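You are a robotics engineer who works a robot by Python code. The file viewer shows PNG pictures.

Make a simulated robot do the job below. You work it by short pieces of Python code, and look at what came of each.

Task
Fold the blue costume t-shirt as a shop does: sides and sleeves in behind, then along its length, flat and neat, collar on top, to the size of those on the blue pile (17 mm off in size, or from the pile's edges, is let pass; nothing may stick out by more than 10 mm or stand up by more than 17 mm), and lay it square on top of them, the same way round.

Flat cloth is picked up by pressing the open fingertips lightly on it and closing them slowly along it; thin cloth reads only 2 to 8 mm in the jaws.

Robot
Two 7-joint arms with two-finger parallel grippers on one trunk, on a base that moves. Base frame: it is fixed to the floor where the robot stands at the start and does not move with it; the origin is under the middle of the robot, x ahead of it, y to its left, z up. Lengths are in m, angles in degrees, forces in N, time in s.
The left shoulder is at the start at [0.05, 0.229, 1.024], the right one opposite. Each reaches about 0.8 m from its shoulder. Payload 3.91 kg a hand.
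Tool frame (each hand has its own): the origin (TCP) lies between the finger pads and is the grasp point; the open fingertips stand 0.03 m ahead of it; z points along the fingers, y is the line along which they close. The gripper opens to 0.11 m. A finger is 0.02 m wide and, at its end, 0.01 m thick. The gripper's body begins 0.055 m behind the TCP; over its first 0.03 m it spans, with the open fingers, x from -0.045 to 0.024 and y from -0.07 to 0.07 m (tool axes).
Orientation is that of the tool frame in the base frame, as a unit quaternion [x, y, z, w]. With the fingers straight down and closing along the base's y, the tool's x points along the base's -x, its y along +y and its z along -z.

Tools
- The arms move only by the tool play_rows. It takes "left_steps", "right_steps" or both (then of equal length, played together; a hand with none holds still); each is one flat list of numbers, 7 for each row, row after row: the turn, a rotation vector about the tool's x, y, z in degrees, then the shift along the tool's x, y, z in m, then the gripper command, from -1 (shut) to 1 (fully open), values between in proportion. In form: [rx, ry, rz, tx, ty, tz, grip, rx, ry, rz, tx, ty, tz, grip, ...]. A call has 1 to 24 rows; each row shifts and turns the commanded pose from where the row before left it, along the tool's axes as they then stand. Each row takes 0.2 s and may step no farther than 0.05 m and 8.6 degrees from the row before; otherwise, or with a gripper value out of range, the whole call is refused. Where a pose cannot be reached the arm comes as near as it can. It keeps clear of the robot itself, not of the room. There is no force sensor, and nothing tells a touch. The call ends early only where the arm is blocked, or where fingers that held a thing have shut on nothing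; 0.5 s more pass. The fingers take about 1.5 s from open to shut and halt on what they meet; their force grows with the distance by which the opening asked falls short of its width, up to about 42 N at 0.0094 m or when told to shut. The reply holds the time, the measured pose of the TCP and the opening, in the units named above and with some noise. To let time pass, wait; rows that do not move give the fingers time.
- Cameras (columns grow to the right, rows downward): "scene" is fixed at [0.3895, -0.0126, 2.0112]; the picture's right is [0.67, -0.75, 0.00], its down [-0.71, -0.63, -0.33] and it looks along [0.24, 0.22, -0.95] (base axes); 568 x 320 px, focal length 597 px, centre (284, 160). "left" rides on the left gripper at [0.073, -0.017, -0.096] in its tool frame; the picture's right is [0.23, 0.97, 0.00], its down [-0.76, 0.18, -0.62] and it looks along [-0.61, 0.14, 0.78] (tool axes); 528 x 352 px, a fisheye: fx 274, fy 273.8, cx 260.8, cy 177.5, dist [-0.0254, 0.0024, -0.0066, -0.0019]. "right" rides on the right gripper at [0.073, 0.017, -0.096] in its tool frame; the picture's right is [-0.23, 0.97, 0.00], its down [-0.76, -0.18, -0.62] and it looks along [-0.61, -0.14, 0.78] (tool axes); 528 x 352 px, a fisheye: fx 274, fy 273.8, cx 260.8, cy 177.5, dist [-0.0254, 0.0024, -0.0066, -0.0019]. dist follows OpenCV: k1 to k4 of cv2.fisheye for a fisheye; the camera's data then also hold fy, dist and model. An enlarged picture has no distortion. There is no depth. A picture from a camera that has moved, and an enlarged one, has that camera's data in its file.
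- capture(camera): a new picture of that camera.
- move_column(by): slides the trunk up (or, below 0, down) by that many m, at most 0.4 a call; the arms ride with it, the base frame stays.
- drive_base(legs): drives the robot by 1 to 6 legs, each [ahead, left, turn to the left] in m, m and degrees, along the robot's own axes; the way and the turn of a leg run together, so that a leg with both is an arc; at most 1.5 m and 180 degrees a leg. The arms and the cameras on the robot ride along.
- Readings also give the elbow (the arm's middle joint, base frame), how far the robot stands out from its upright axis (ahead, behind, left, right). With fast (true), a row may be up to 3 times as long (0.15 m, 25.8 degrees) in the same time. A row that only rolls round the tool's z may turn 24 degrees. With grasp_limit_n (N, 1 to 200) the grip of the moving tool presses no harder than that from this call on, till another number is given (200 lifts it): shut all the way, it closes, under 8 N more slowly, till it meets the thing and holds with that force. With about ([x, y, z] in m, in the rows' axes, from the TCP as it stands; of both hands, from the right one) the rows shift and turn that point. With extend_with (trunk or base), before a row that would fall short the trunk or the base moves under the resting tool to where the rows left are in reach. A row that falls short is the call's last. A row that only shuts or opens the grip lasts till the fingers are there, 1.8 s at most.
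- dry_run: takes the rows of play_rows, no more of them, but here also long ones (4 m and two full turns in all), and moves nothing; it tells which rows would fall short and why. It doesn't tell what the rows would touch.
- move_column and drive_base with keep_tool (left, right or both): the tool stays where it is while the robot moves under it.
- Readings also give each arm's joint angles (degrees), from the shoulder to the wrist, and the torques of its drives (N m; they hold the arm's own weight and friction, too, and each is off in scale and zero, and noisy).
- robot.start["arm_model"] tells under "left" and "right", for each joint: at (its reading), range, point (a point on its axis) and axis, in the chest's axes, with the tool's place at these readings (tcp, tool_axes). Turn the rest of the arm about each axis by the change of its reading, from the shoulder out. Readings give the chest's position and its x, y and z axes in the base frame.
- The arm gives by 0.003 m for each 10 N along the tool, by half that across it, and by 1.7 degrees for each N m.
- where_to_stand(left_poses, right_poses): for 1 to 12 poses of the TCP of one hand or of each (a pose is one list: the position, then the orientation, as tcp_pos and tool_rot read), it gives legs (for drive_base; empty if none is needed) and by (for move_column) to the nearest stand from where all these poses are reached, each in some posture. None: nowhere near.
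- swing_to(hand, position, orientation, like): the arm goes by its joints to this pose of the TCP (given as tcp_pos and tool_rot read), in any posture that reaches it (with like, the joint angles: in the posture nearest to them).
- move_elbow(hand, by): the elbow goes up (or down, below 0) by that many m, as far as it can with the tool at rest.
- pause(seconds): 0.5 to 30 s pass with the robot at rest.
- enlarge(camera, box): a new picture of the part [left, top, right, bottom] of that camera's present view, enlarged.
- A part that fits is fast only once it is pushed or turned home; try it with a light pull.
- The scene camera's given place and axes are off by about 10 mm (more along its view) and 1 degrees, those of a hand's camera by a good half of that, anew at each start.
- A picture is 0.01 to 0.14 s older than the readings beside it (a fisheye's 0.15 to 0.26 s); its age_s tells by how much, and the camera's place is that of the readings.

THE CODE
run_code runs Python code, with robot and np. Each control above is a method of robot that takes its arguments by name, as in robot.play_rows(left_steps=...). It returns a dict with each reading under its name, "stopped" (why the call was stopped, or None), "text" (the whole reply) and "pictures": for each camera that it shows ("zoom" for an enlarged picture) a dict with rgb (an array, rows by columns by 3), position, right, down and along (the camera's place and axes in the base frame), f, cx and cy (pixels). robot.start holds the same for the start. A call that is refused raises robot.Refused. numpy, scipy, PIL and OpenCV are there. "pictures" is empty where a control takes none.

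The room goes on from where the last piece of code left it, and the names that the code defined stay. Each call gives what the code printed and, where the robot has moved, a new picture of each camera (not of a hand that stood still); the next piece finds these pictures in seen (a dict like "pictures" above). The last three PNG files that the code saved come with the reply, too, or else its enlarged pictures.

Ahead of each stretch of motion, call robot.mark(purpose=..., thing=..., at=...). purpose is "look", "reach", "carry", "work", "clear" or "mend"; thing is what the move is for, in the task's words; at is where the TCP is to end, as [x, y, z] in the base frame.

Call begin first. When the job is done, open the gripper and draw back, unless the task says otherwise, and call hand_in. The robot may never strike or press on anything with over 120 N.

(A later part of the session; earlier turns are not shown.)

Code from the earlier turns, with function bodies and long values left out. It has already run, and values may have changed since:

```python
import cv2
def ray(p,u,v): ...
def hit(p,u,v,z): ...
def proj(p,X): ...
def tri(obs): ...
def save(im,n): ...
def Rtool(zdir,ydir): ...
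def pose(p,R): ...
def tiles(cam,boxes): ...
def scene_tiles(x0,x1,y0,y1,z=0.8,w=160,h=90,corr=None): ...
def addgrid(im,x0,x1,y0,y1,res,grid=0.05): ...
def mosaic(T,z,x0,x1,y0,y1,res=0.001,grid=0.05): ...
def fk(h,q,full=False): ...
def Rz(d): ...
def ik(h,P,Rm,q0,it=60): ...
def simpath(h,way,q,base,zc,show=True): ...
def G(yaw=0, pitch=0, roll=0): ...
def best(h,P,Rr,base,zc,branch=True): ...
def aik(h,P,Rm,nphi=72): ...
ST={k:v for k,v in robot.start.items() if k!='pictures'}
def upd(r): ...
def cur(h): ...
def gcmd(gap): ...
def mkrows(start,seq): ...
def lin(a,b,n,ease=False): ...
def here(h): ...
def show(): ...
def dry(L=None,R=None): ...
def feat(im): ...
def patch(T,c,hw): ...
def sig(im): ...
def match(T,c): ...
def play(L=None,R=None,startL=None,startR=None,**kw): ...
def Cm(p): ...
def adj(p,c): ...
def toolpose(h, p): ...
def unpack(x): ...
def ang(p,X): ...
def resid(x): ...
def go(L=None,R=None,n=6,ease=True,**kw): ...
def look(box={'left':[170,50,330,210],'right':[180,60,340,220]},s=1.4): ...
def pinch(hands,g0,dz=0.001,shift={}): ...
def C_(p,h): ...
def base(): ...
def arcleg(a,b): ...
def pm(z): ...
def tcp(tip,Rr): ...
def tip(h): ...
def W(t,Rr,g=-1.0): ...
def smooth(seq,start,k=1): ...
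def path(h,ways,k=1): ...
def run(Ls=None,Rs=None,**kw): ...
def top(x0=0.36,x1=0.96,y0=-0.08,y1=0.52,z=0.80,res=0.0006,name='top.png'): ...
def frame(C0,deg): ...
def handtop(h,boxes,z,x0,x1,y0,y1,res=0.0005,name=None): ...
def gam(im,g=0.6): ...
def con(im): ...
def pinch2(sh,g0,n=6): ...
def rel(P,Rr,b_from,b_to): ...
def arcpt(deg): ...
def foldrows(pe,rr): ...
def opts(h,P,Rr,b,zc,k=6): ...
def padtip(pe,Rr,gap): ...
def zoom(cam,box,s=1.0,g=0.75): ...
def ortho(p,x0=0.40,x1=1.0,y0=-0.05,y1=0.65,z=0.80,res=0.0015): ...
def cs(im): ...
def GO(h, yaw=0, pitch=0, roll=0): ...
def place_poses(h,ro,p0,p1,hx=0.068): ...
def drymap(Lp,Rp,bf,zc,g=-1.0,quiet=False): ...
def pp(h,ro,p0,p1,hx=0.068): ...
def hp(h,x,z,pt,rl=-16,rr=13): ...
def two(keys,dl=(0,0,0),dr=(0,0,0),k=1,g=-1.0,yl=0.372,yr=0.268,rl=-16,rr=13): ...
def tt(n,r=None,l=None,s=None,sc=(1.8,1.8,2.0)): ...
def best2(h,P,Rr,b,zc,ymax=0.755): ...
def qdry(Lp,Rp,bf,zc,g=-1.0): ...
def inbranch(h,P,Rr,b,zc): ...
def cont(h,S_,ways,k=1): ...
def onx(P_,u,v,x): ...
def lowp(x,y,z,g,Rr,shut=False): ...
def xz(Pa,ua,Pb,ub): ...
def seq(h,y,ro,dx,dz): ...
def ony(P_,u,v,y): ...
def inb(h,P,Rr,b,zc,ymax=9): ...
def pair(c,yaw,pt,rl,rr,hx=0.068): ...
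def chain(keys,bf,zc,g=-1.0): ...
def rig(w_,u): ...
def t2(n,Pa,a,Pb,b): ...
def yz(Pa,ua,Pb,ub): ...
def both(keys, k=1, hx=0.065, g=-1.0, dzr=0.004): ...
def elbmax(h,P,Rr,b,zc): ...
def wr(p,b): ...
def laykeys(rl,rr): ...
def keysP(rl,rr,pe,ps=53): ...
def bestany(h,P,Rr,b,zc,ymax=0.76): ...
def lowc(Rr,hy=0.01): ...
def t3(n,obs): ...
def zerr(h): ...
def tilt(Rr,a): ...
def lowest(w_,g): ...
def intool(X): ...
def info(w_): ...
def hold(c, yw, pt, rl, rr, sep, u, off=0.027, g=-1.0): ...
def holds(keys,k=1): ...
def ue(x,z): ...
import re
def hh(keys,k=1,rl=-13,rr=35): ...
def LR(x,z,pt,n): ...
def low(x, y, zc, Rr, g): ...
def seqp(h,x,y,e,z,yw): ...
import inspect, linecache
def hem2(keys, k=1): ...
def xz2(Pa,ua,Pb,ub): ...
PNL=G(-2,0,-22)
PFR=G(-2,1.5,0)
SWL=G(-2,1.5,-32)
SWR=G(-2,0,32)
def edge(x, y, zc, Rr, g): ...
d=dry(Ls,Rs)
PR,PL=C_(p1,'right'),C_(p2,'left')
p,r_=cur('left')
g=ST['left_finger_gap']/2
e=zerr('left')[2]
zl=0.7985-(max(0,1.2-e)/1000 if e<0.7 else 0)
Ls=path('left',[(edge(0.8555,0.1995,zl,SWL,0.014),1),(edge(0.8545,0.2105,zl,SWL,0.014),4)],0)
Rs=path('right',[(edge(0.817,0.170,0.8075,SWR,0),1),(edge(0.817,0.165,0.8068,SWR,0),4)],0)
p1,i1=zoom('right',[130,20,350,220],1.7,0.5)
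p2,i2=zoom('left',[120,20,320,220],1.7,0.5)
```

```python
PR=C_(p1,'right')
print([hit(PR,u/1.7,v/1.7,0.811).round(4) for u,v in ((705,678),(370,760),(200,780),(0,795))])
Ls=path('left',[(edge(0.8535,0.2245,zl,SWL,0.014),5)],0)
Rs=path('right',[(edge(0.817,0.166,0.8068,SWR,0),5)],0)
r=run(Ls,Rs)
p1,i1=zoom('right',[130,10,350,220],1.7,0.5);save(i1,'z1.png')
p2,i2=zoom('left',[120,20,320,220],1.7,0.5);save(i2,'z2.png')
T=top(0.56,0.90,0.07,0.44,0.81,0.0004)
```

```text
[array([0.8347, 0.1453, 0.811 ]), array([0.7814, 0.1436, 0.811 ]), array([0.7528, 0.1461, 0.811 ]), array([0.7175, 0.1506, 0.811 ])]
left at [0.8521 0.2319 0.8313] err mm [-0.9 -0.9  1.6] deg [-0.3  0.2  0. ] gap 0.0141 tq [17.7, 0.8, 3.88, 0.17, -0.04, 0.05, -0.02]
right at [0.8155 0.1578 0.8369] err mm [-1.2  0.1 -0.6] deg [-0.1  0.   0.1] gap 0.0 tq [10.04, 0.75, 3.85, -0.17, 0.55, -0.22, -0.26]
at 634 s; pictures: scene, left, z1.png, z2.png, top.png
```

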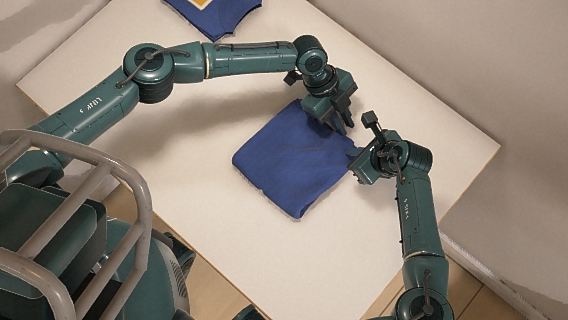

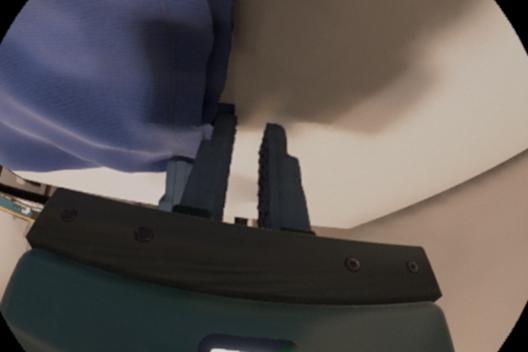

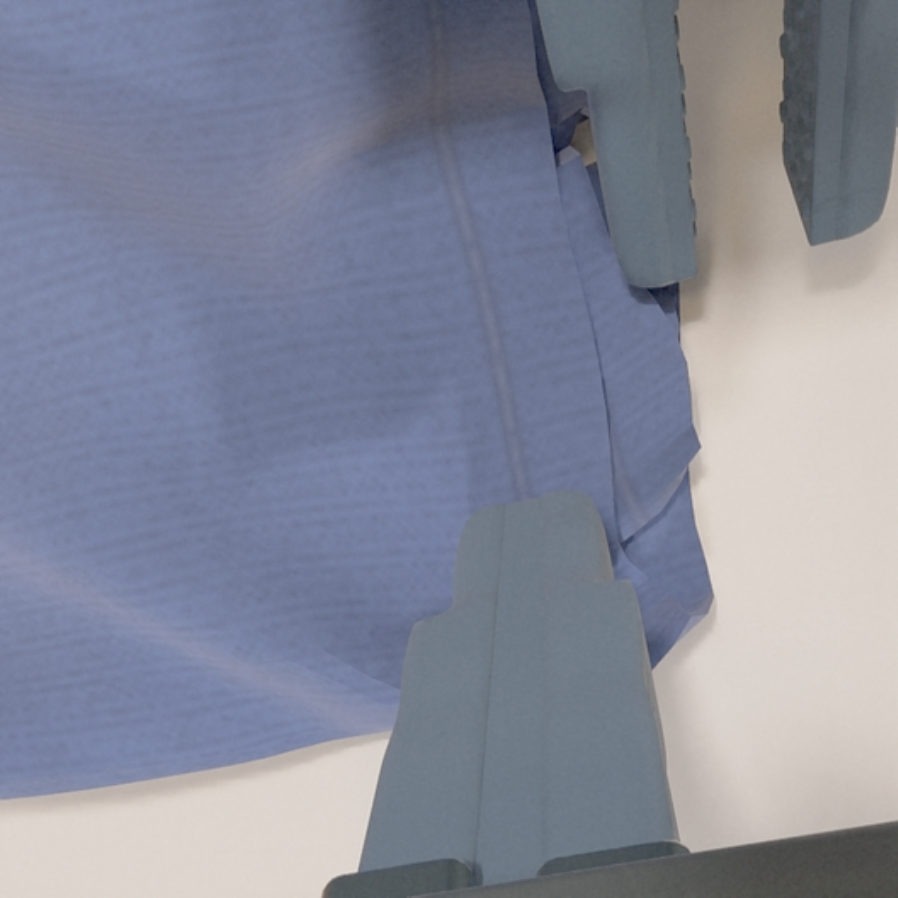

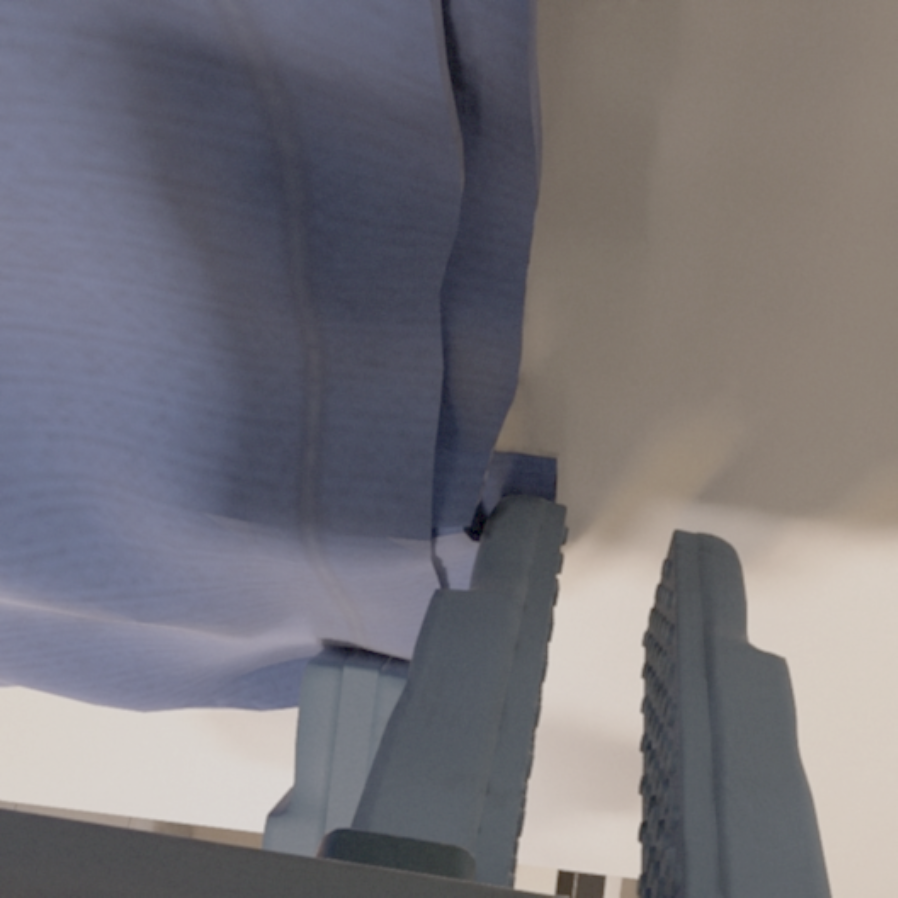

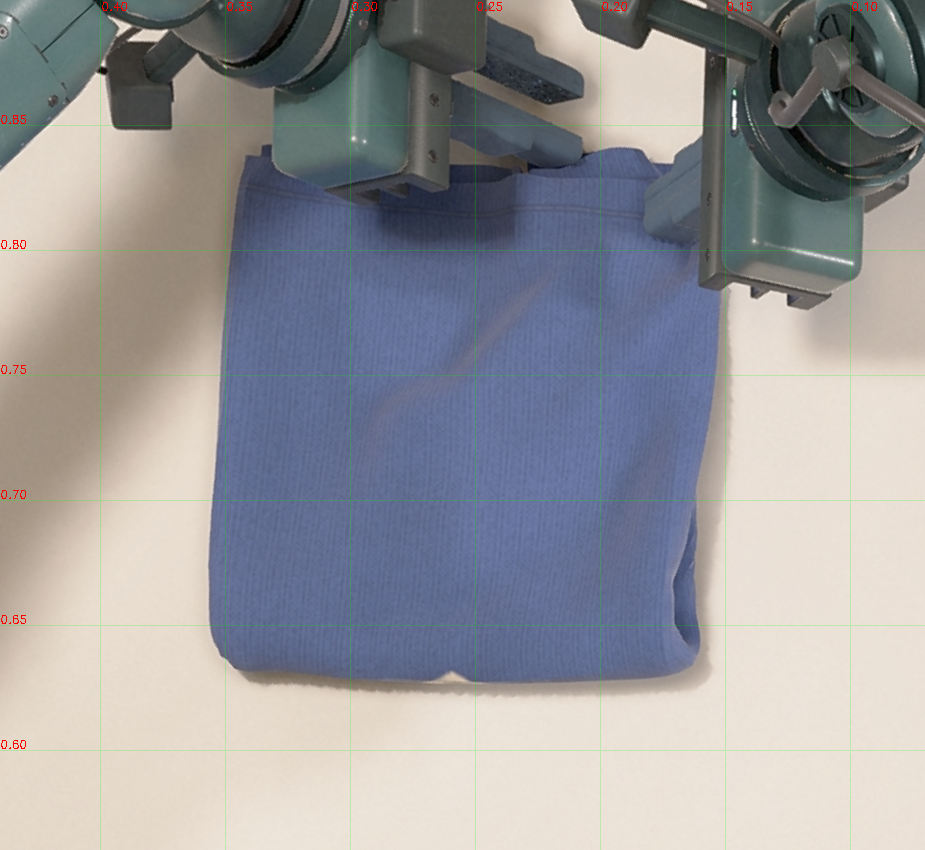

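```python
r=run(None,path('right',[(edge(0.817,0.166,0.812,SWR,0),1),(edge(0.817,0.160,0.812,SWR,0),1),(edge(0.817,0.160,0.8022,SWR,0),3)],0))
QL=G(-2,0,-9);QR=G(-2,0,7)
Ls=path('left',[(edge(0.8555,0.2245,0.822,SWL,0.014),2),(W([0.865,0.27,0.84],G(-2,0,-22),-1.0),2),(low(0.864,0.331,0.83,QL,0),3),(low(0.863,0.331,0.803,QL,0),3)],1)
Rs=path('right',[(edge(0.817,0.160,0.8022,SWR,0),1),(edge(0.817,0.160,0.825,SWR,0),2),(W([0.85,0.165,0.84],G(-2,0,18),-1.0),2),(low(0.863,0.166,0.83,QR,0),2),(low(0.863,0.166,0.8055,QR,0),3)],1)
Ls=[(a,b,c if i<2 else -1.0) for i,(a,b,c) in enumerate(Ls)];Rs=[(a,b,-1.0) for a,b,c in Rs]
d=dry(Ls,Rs)
if 'every row' in d['text']:
    robot.mark(purpose='mend',thing='blue costume t-shirt (push the hem back level with the shoulders)',at=[0.826,0.338,0.834])
    r=run(Ls,Rs)
    T=top(0.56,0.90,0.07,0.44,0.81,0.0004)
    look({'left':[120,30,330,230],'right':[110,0,340,220]},1.4)
```

```text
right at [0.8163 0.1524 0.8343] err mm [-0.4  0.7  1.4] deg [0.  0.  0.1] gap 0.0 tq [8.21, 0.48, 3.4, -0.44, 0.37, -0.25, -0.2]
every row is in reach
left at [0.8627 0.3358 0.8335] err mm [-0.5  0.1 -0.7] deg [-0.1 -0.2  0.1] gap 0.0 tq [21.03, 0.22, 4.75, -0.41, 0.12, 0.2, 0.02]
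right at [0.862  0.1624 0.8355] err mm [-0.9  0.1 -1. ] deg [ 0.2  0.  -0. ] gap 0.0 tq [11.3, 0.01, 2.41, -1.39, 0.25, -0.19, -0.21]
at 638 s; pictures: scene, right, left, top.png, look.png
```

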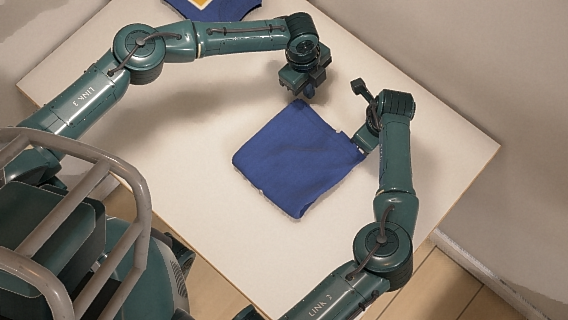

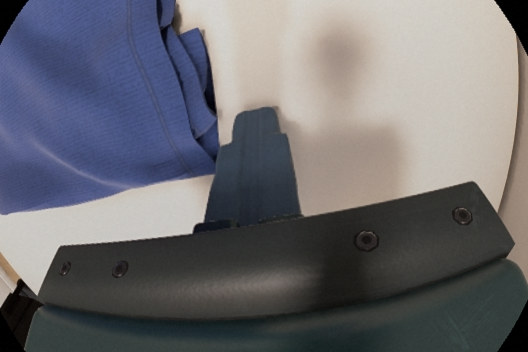

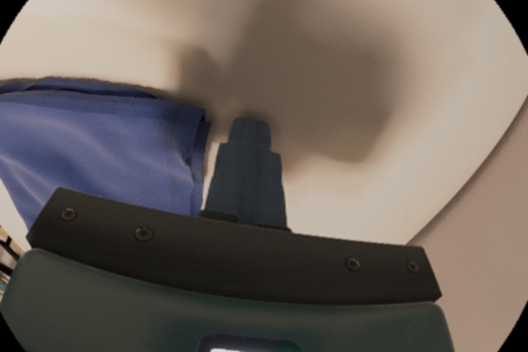

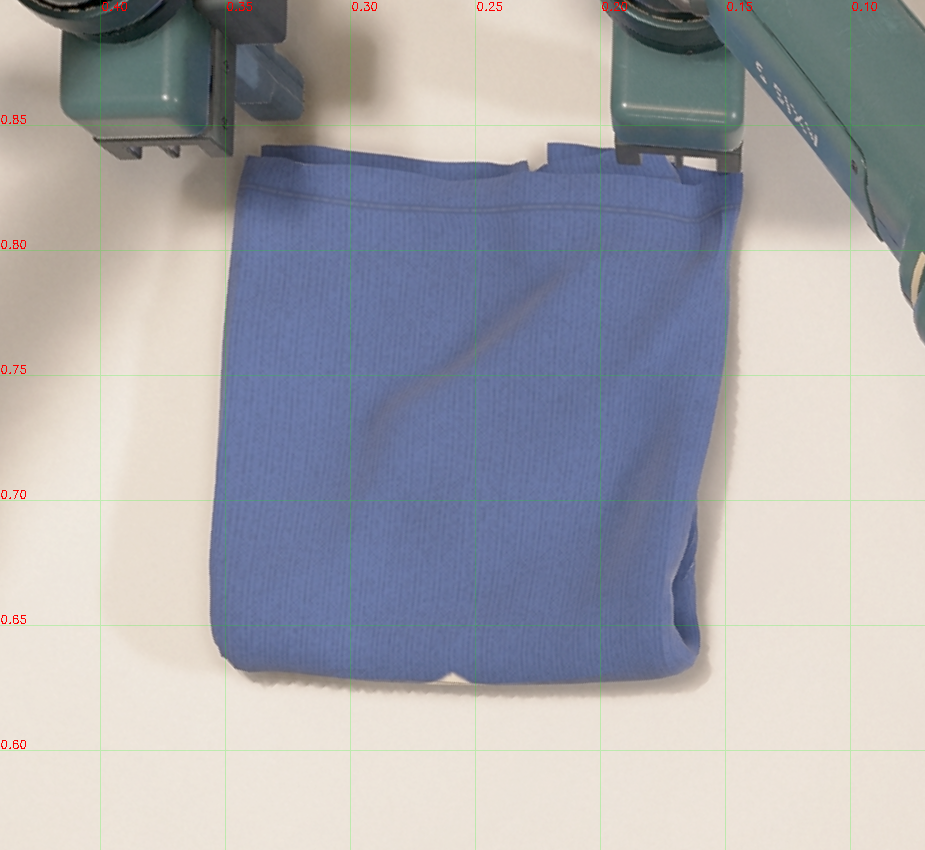

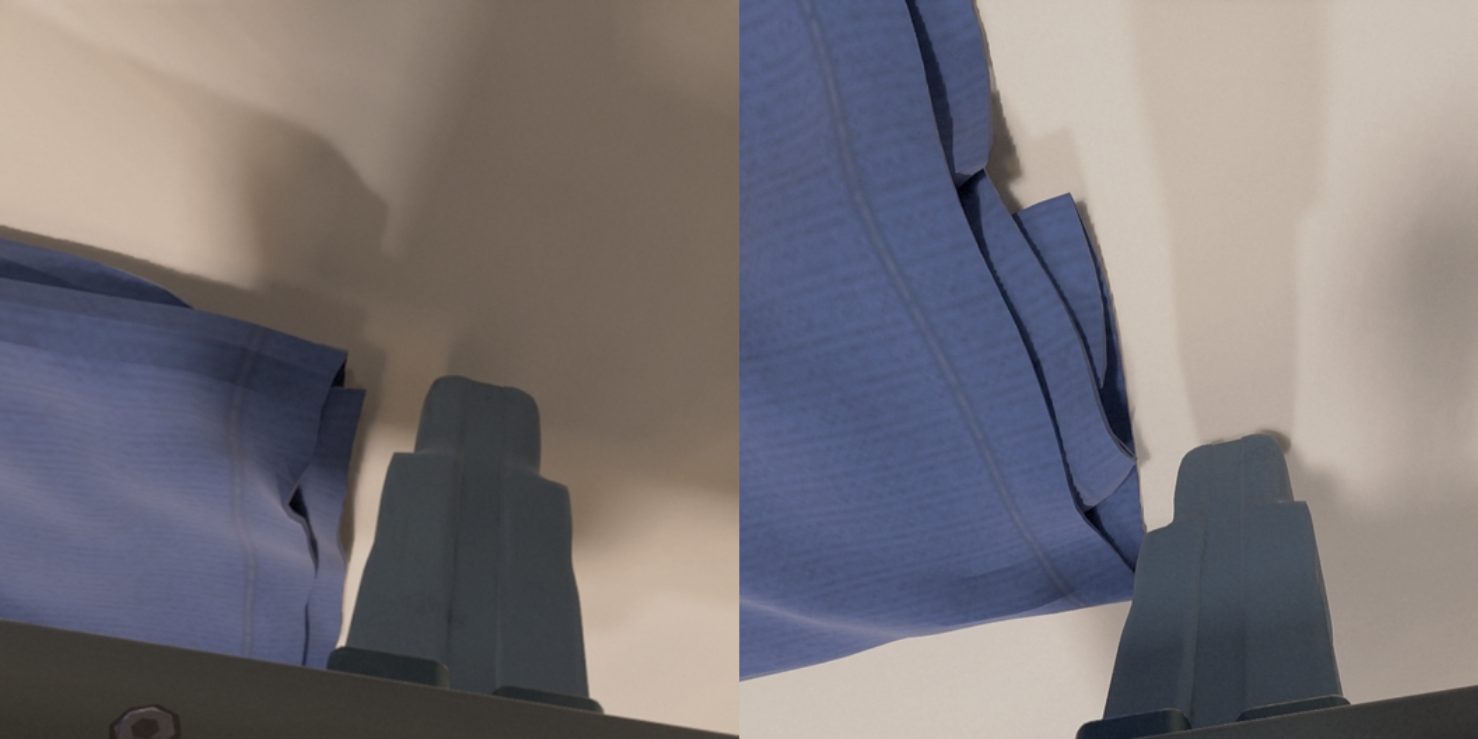

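```python
def lows(x,y,z,Rr): w=low(x,y,z,Rr,0);return (w[0],w[1],-1.0)
Ls=path('left',[(lows(0.853,0.330,0.803,QL),2),(lows(0.837,0.336,0.8035,QL),4)],0)
Rs=path('right',[(lows(0.849,0.162,0.8055,QR),2),(lows(0.832,0.168,0.806,QR),4)],0)
r=run(Ls,Rs)
T=top(0.56,0.90,0.07,0.44,0.81,0.0004)
look({'left':[120,30,330,230],'right':[110,0,340,220]},1.4)
```

```text
left at [0.8368 0.3408 0.8347] err mm [-0.4  0.1  0. ] deg [-0.1 -0.2  0.1] gap 0.0 tq [19.99, 0.43, 6.24, -0.55, 0.2, -0.03, -0.05]
right at [0.8312 0.1649 0.8365] err mm [-0.7  0.6 -0.5] deg [ 0.2  0.  -0. ] gap 0.0 tq [10.6, 0.92, 2.89, -1.03, 0.36, -0.09, -0.31]
at 640 s; pictures: scene, right, left, top.png, look.png
```

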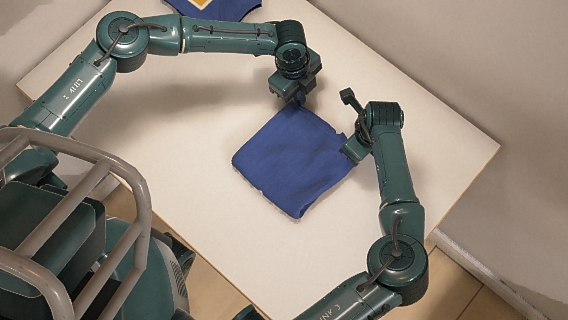

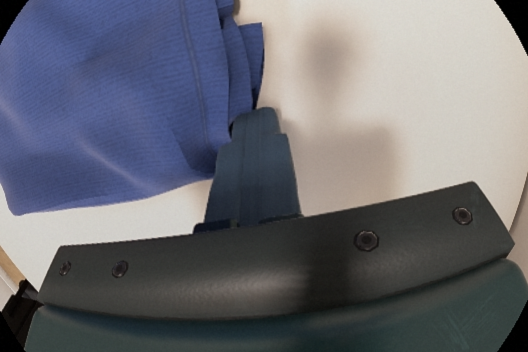

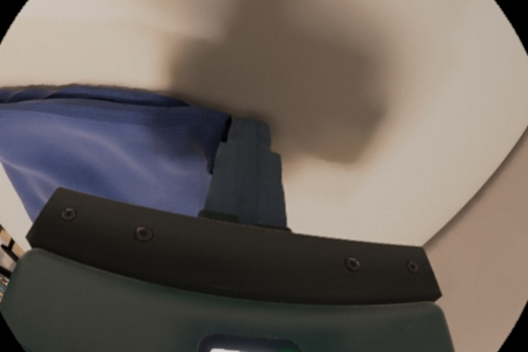

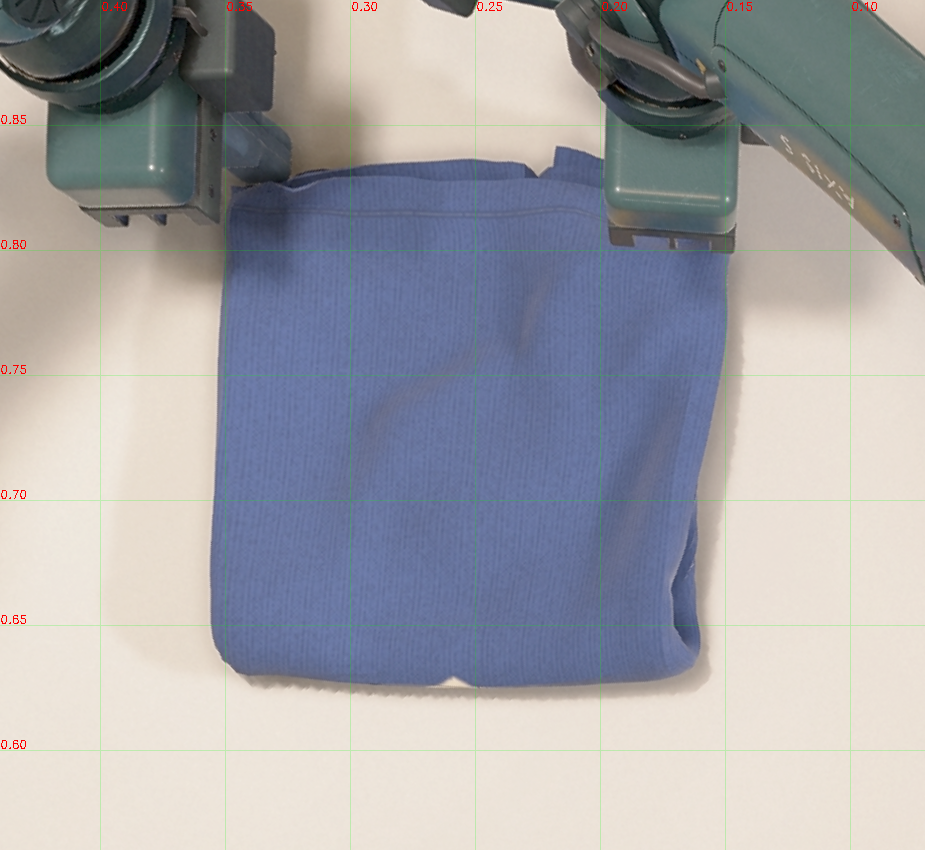

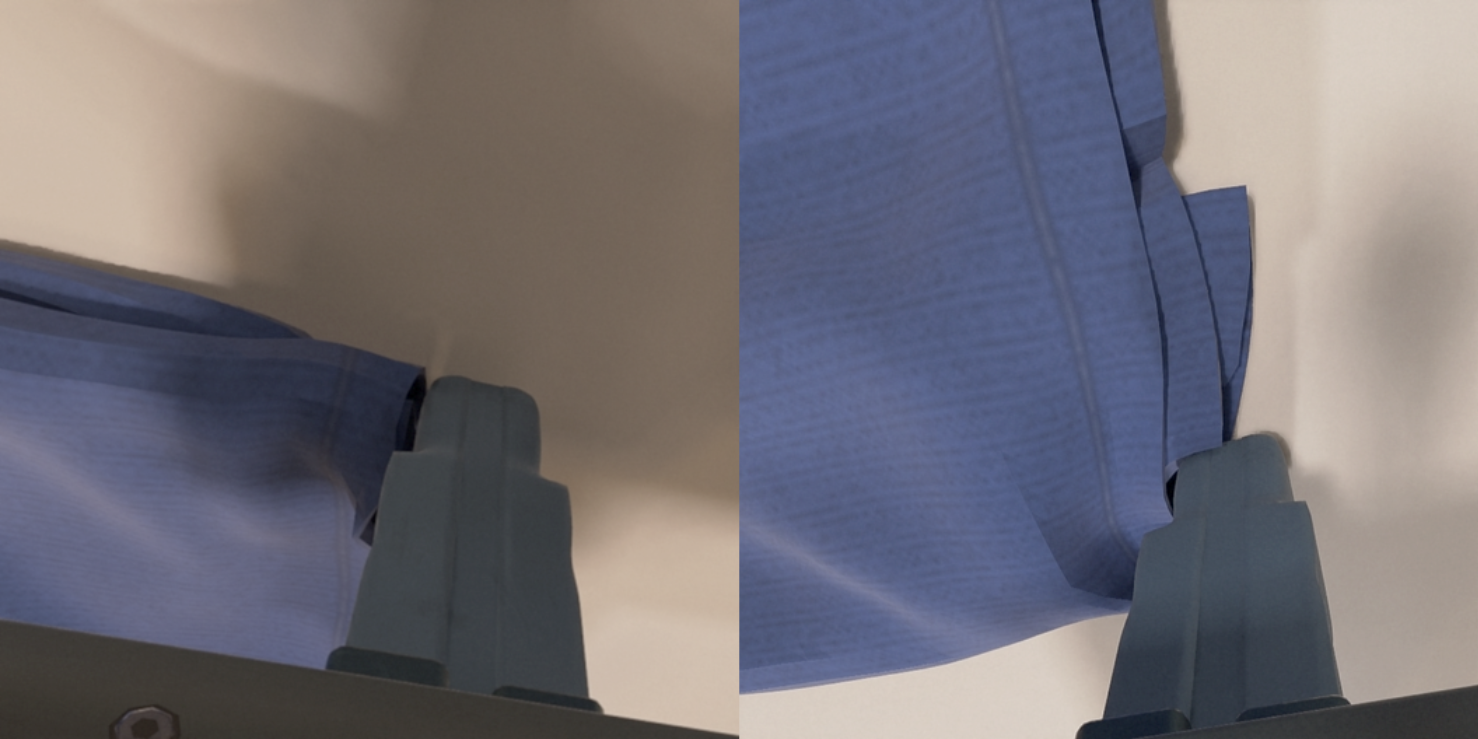

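```python
FL0=G(-1.6,0.3,-8);FR0=G(-1.6,0.3,8)
Ls=path('left',[(lows(0.858,0.331,0.803,QL),3),(lows(0.862,0.331,0.835,QL),2),(low(0.81,0.334,0.85,FL0,0.05),3),(low(0.752,0.333,0.845,FL0,0.08),3)],1)
Rs=path('right',[(lows(0.855,0.162,0.8055,QR),3),(lows(0.858,0.162,0.838,QR),2),(low(0.805,0.172,0.852,FR0,0.05),3),(low(0.746,0.179,0.848,FR0,0.08),3)],1)
d=dry(Ls,Rs)
if 'every row' in d['text']:
    robot.mark(purpose='reach',thing='blue costume t-shirt (to slide it to the table edge)',at=[0.747,0.337,0.835])
    r=run(Ls,Rs)
    T=top(0.56,0.90,0.07,0.44,0.81,0.0004)
    look({'left':[90,30,450,230],'right':[90,0,450,220]},1.4)
```

```text
every row is in reach
left at [0.7518 0.3367 0.876 ] err mm [-0.2 -0.5 -0.4] deg [-0.  -0.2  0.3] gap 0.0798 tq [16.91, 0.19, 7.82, -0.55, 0.2, 0.02, -0.07]
right at [0.7451 0.1751 0.8799] err mm [-0.6  0.3  0.5] deg [ 0.1 -0.2 -0.3] gap 0.0798 tq [8.59, -0.6, 4.07, -0.89, 0.33, -0.14, -0.25]
at 642 s; pictures: scene, right, left, top.png, look.png
```

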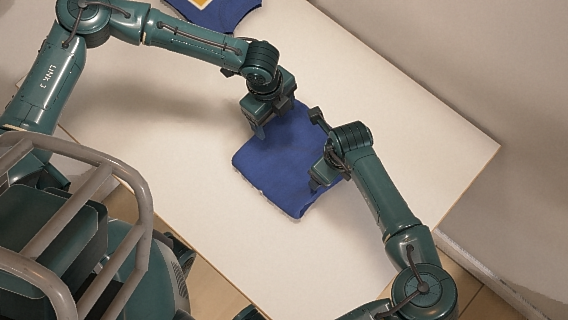

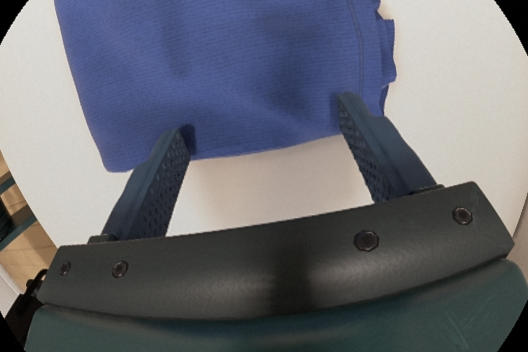

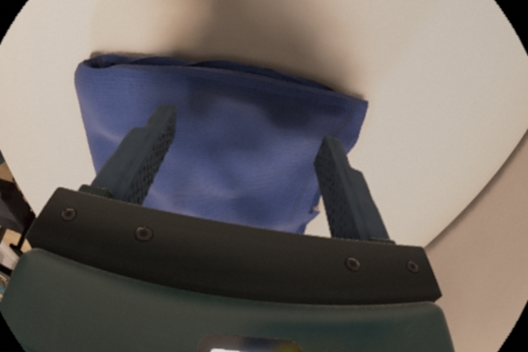

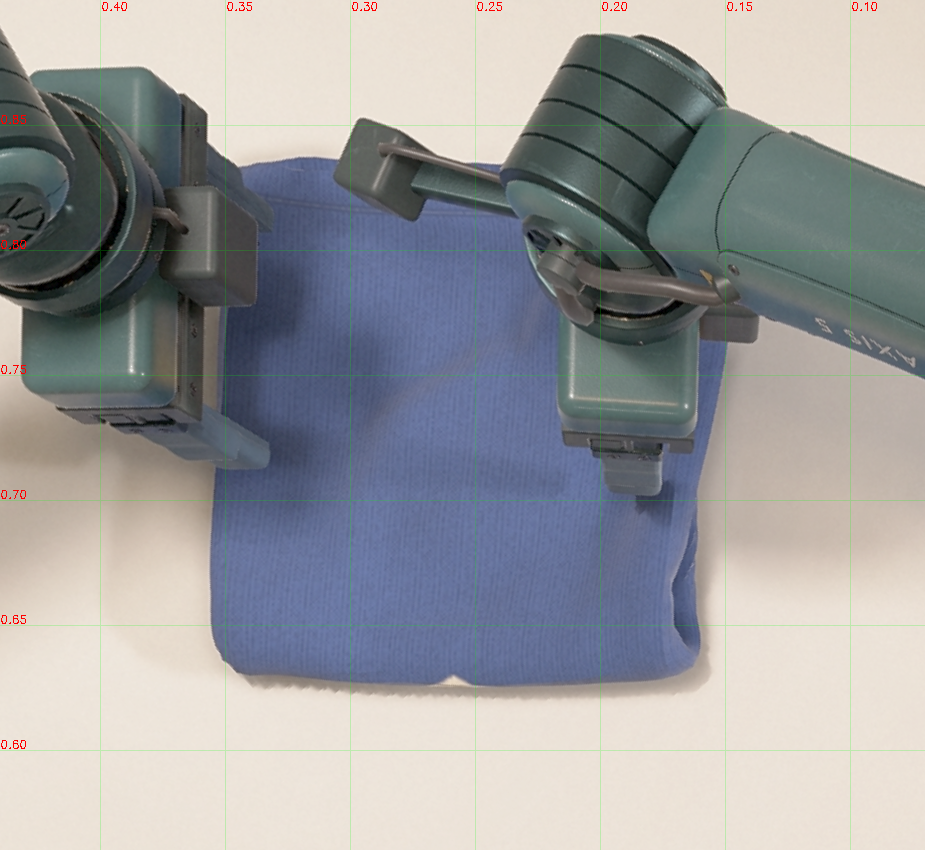

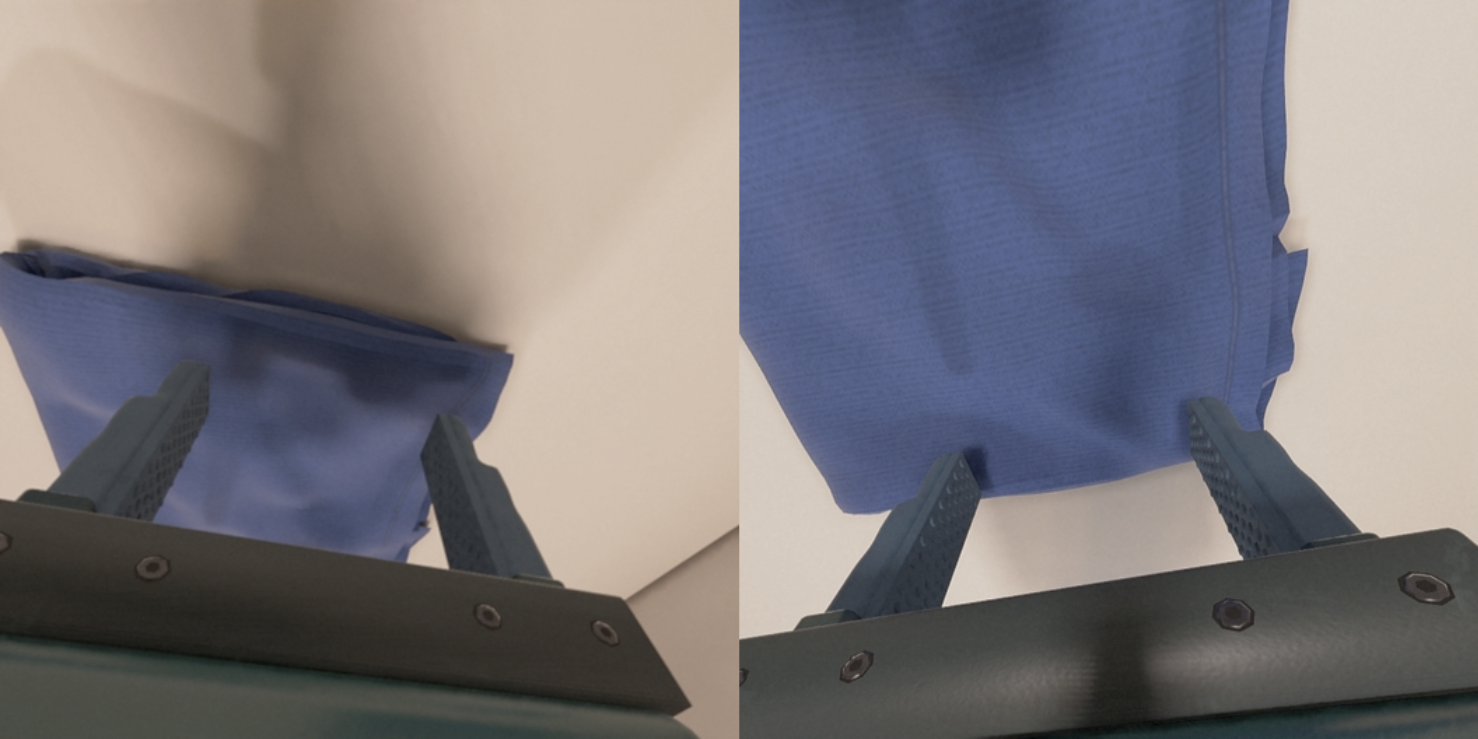

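```python
bmid=(0.245,0.072,-14);b=base()
c0=np.array([0.744,0.256,0]);cF,RF=rel([0.61,0.022,0],Rz(-88.4),bmid,b);th=np.degrees(RF.as_rotvec()[2]);print(cF,th)
A={'left':low(0.746,0.332,0.8032,FL0,0.08),'right':low(0.742,0.180,0.8067,FR0,0.08)}
def rig(w_,u):
    q=Rz(th*u);return (q.apply(w_[0]-c0)+c0+(cF-c0)*u,q*w_[1],w_[2])
n=15;U=[0.5*(i/n)+0.5*(0.5-0.5*np.cos(np.pi*i/n)) for i in range(1,n+1)]
Ls=path('left',[(low(0.746,0.332,0.818,FL0,0.08),2),(A['left'],3)],0);Rs=path('right',[(low(0.742,0.180,0.822,FR0,0.08),2),(A['right'],3)],0)
L2=[rig(A['left'],u) for u in U];R2=[rig(A['right'],u) for u in U]
d=dry(Ls+L2,Rs+R2)
if 'every row' in d['text']:
    robot.mark(purpose='carry',thing='blue costume t-shirt (slide to the table edge for a flat grip)',at=[0.69,0.02,0.835])
    r=run(Ls,Rs);print(zerr('left'),zerr('right'))
    if min(zerr('left')[2],zerr('right')[2])>0.9:
        r=run(L2,R2);show()
        T=top(0.42,0.92,0.02,0.52,0.805,0.0005)
```

```text
[0.62455053 0.30111746 0.        ] -74.11352348972292
every row is in reach
left at [0.745  0.3356 0.8369] err mm [-1.  -0.6  2.3] deg [-0.  -0.   0.2] gap 0.0798 tq [14.87, 0.12, 5.58, -0.27, 0.14, 0.18, -0.06]
right at [0.7408 0.1768 0.8405] err mm [-0.9  1.   2.4] deg [ 0.   0.  -0.1] gap 0.0798 tq [6.83, -0.64, 2.33, -0.61, -0.02, -0.27, -0.16]
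[-1.  -0.6  2.3] [-0.9  1.   2.4]
left at [0.7029 0.3207 0.8367] err mm [ 0.7 -0.5  2.1] deg [0.1 0.  0. ] gap 0.0798 tq [12.95, -0.12, 5.24, -0.02, 0.25, 0.09, -0.08]
right at [0.5467 0.2814 0.8398] err mm [-0.1  0.   1.7] deg [ 0.  -0.3  0.2] gap 0.0798 tq [5.34, 0.13, 2.43, 0.27, 0.39, -0.33, -0.23]
left [0.7029, 0.3207, 0.8367] [0.99, 0.124, -0.069, 0.01] gap 0.0798 q [89.4, 21.2, -107.8, 89.2, 98.1, -73.0, -100.3] tq [12.95, -0.12, 5.24, -0.02, 0.25, 0.09, -0.08] elb [0.6027, 0.5848, 1.118]
right [0.5467, 0.2814, 0.8398] [0.989, 0.126, 0.072, -0.006] gap 0.0798 q [95.3, 6.0, -114.2, 120.5, -106.3, 69.1, 103.9] tq [5.34, 0.13, 2.43, 0.27, 0.39, -0.33, -0.23] elb [0.6191, 0.018, 1.147]
base [0.2608, 0.2601, 0.1] chest [0.2579, 0.2595, 1.1269] out [0.56, 0.3, 0.39, 0.31] t 647.2
at 647 s; pictures: scene, right, left, top.png
```

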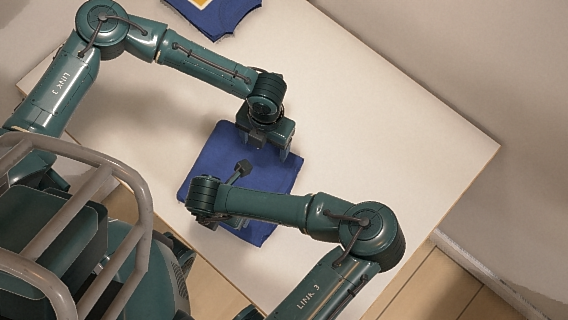

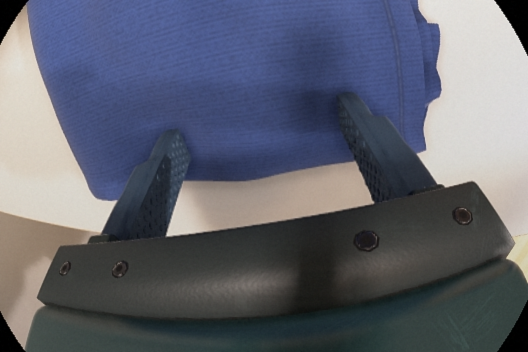

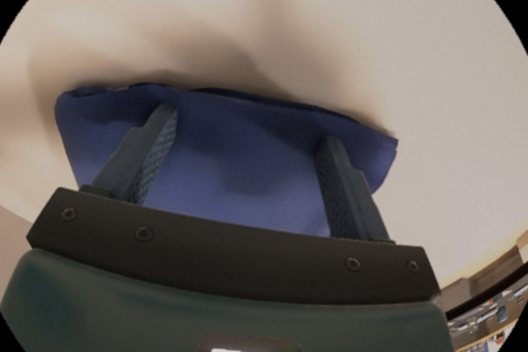

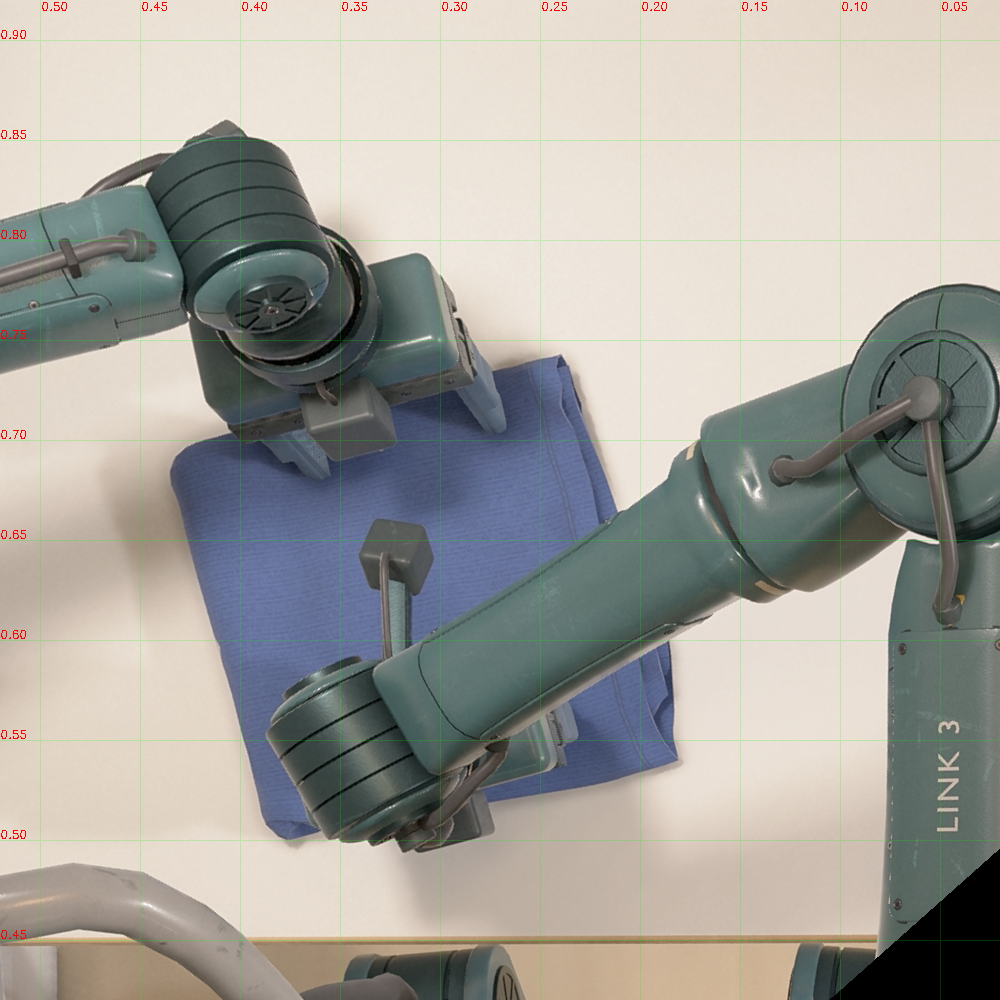

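```python
pr,ir=zoom('right',[60,20,460,260],1.9,0.55);save(ir,'z1.png');PR=C_(pr,'right')
pl,il=zoom('left',[30,20,430,260],1.9,0.55);save(il,'z2.png');PL=C_(pl,'left')
def blue(im):
    f=im.astype(float);return (f[...,2]-f[...,0])>12
def par(X): # parcel frame: a along the axis (0 at the pressing centre), l to the left
    c=(tip('left')+tip('right'))/2;q=Rz(-1.6+th).inv();return q.apply(np.array(X)-c)[...,:2]
mR=blue(pr['rgb']);mL=blue(pl['rgb'])
print(mR.shape)
def outline(P_,m,z):
    cs,_=cv2.findContours(cv2.morphologyEx(m.astype(np.uint8),cv2.MORPH_OPEN,np.ones((3,3))),cv2.RETR_EXTERNAL,cv2.CHAIN_APPROX_NONE);c=max(cs,key=len)[:,0]
    return np.array([par(hit(P_,u,v,z)) for u,v in c[::3]])
oR=outline(PR,mR,0.808);oL=outline(PL,mL,0.802)
for a in np.arange(-0.11,0.10,0.02):
    sR=oR[abs(oR[:,0]-a)<0.004];sL=oL[abs(oL[:,0]-a)<0.004]
    print(round(a,2),sR[:,1].min().round(4) if len(sR) else None,sL[:,1].max().round(4) if len(sL) else None)
```

```text
(528, 528)
-0.11 -0.1374 0.0803
-0.09 -0.1191 0.0878
-0.07 -0.1262 0.0913
-0.05 -0.104 0.0944
-0.03 -0.1039 0.093
-0.01 -0.1071 0.0974
0.01 -0.1059 0.0973
0.03 -0.1059 0.0991
0.05 -0.1058 0.098
0.07 -0.1371 0.0949
0.09 -0.135 0.0922
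at 647 s; pictures: z1.png, z2.png
```

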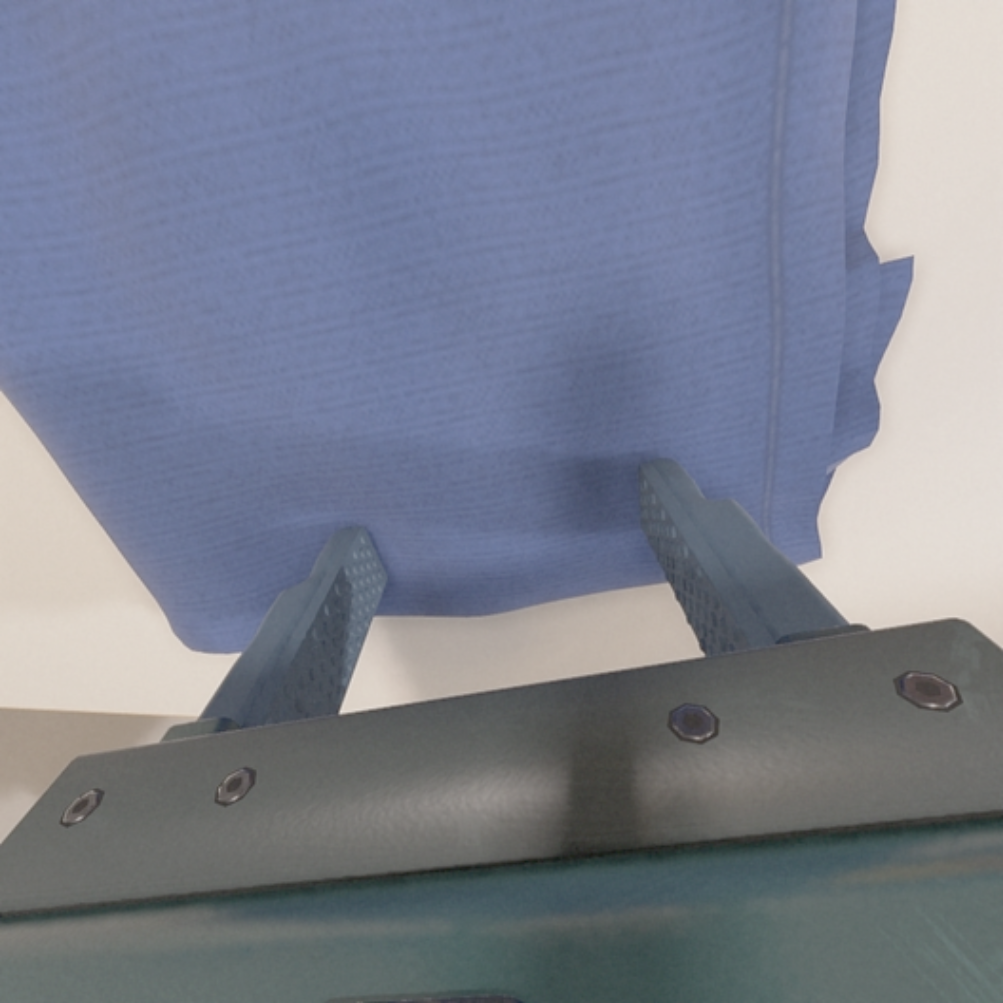

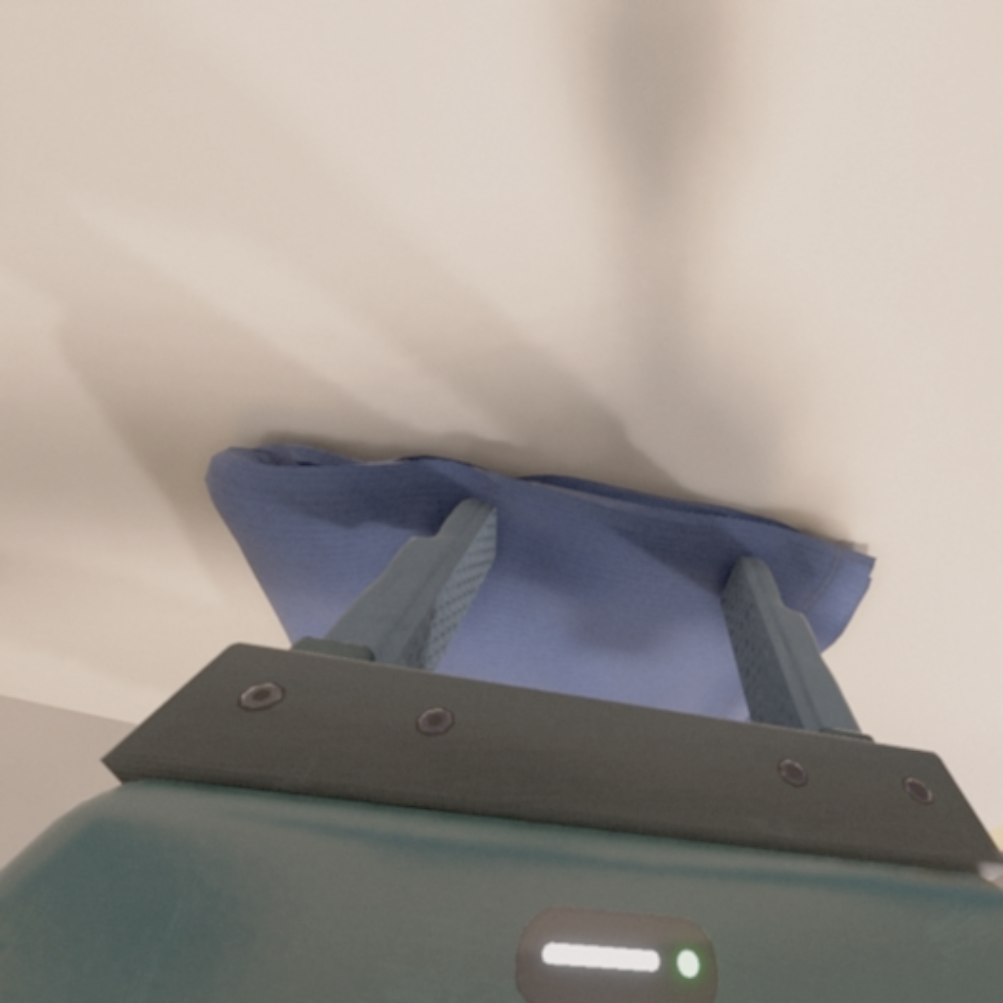

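```python
ks=sorted([int(k[4:]) for k in linecache.cache if re.fullmatch(r'code\d+',k)]);print(ks[-1])
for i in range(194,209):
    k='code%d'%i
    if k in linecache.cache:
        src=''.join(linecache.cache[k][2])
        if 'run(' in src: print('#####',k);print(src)
```

```text
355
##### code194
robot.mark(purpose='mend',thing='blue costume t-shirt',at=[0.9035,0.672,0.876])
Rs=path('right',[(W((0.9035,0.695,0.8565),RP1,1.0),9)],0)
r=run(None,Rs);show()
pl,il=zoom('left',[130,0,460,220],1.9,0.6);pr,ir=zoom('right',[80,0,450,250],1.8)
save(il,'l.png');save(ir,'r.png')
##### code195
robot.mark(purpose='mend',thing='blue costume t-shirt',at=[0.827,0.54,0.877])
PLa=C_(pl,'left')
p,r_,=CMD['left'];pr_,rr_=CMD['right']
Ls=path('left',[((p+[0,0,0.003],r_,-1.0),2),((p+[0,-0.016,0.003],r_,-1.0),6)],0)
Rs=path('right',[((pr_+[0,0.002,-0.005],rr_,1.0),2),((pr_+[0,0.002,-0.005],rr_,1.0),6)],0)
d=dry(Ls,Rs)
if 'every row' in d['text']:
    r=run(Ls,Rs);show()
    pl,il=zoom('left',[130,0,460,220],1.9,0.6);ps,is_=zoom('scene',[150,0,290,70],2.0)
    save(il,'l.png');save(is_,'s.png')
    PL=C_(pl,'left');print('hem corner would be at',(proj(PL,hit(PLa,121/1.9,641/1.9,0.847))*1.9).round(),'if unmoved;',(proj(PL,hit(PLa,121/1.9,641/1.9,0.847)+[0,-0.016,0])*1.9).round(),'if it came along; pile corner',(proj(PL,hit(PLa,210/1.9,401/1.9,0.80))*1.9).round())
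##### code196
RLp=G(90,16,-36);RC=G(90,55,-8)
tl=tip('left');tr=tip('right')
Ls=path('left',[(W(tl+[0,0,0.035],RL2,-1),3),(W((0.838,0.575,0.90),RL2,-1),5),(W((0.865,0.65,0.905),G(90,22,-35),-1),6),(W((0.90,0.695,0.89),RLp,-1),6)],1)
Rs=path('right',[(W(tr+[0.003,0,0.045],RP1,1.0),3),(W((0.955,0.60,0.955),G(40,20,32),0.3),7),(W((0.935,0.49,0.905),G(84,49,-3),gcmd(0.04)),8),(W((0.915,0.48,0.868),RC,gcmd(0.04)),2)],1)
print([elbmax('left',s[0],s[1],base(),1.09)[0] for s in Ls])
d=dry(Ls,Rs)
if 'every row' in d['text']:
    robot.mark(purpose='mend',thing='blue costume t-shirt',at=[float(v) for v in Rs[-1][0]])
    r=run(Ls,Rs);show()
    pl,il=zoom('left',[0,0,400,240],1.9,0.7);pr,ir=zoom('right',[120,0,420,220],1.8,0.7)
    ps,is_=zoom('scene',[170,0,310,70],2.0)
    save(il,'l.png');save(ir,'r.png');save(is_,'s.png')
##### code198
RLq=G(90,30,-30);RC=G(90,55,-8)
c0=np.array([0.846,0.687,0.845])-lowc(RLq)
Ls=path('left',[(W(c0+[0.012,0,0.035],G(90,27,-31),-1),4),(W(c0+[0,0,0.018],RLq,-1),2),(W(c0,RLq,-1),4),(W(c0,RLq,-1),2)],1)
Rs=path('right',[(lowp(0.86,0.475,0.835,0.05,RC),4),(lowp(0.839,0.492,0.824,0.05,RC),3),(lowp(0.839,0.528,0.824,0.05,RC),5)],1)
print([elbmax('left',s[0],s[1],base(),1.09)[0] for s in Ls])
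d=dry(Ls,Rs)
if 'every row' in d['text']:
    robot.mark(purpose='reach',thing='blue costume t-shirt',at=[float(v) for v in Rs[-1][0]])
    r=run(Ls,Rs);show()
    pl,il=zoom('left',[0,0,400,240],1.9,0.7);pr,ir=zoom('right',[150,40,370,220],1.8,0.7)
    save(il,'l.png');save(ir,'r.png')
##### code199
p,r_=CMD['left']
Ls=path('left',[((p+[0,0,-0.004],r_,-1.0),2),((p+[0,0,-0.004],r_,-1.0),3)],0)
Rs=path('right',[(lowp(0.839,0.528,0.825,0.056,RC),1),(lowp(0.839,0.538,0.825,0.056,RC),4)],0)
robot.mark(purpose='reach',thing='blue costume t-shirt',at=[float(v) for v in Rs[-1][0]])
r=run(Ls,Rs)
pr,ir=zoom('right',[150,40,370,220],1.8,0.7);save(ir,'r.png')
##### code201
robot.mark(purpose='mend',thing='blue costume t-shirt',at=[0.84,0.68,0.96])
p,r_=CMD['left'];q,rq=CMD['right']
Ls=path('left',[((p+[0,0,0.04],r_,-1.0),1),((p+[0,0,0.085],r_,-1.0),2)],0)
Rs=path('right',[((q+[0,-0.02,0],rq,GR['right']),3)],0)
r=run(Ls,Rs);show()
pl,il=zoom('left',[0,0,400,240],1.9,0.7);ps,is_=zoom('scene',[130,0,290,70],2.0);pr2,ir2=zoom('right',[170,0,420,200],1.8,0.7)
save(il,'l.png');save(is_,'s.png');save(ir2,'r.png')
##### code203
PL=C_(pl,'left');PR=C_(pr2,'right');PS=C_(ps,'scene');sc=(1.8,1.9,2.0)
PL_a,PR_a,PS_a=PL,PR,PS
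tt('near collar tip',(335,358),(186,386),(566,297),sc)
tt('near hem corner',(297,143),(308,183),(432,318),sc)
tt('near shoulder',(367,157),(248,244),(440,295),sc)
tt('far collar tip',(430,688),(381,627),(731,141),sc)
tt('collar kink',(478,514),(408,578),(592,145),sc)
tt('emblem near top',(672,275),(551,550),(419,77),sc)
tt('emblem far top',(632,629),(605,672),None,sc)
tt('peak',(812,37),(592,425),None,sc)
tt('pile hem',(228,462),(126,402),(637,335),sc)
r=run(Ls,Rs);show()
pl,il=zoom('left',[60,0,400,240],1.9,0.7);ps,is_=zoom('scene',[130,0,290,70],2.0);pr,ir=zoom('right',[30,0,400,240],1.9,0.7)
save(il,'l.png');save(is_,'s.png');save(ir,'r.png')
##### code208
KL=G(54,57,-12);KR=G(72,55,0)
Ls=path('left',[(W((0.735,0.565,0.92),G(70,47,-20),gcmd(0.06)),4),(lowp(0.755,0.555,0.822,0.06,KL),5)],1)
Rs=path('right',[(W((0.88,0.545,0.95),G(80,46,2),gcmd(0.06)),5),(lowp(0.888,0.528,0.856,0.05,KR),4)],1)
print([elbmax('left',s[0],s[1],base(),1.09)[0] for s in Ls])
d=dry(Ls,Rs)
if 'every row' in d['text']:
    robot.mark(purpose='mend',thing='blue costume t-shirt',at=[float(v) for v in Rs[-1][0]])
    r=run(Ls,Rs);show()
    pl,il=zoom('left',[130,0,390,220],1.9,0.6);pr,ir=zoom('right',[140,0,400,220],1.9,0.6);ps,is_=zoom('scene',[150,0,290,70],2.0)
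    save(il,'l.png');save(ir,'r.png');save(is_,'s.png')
at 647 s; pictures: none, as the robot has not moved
```

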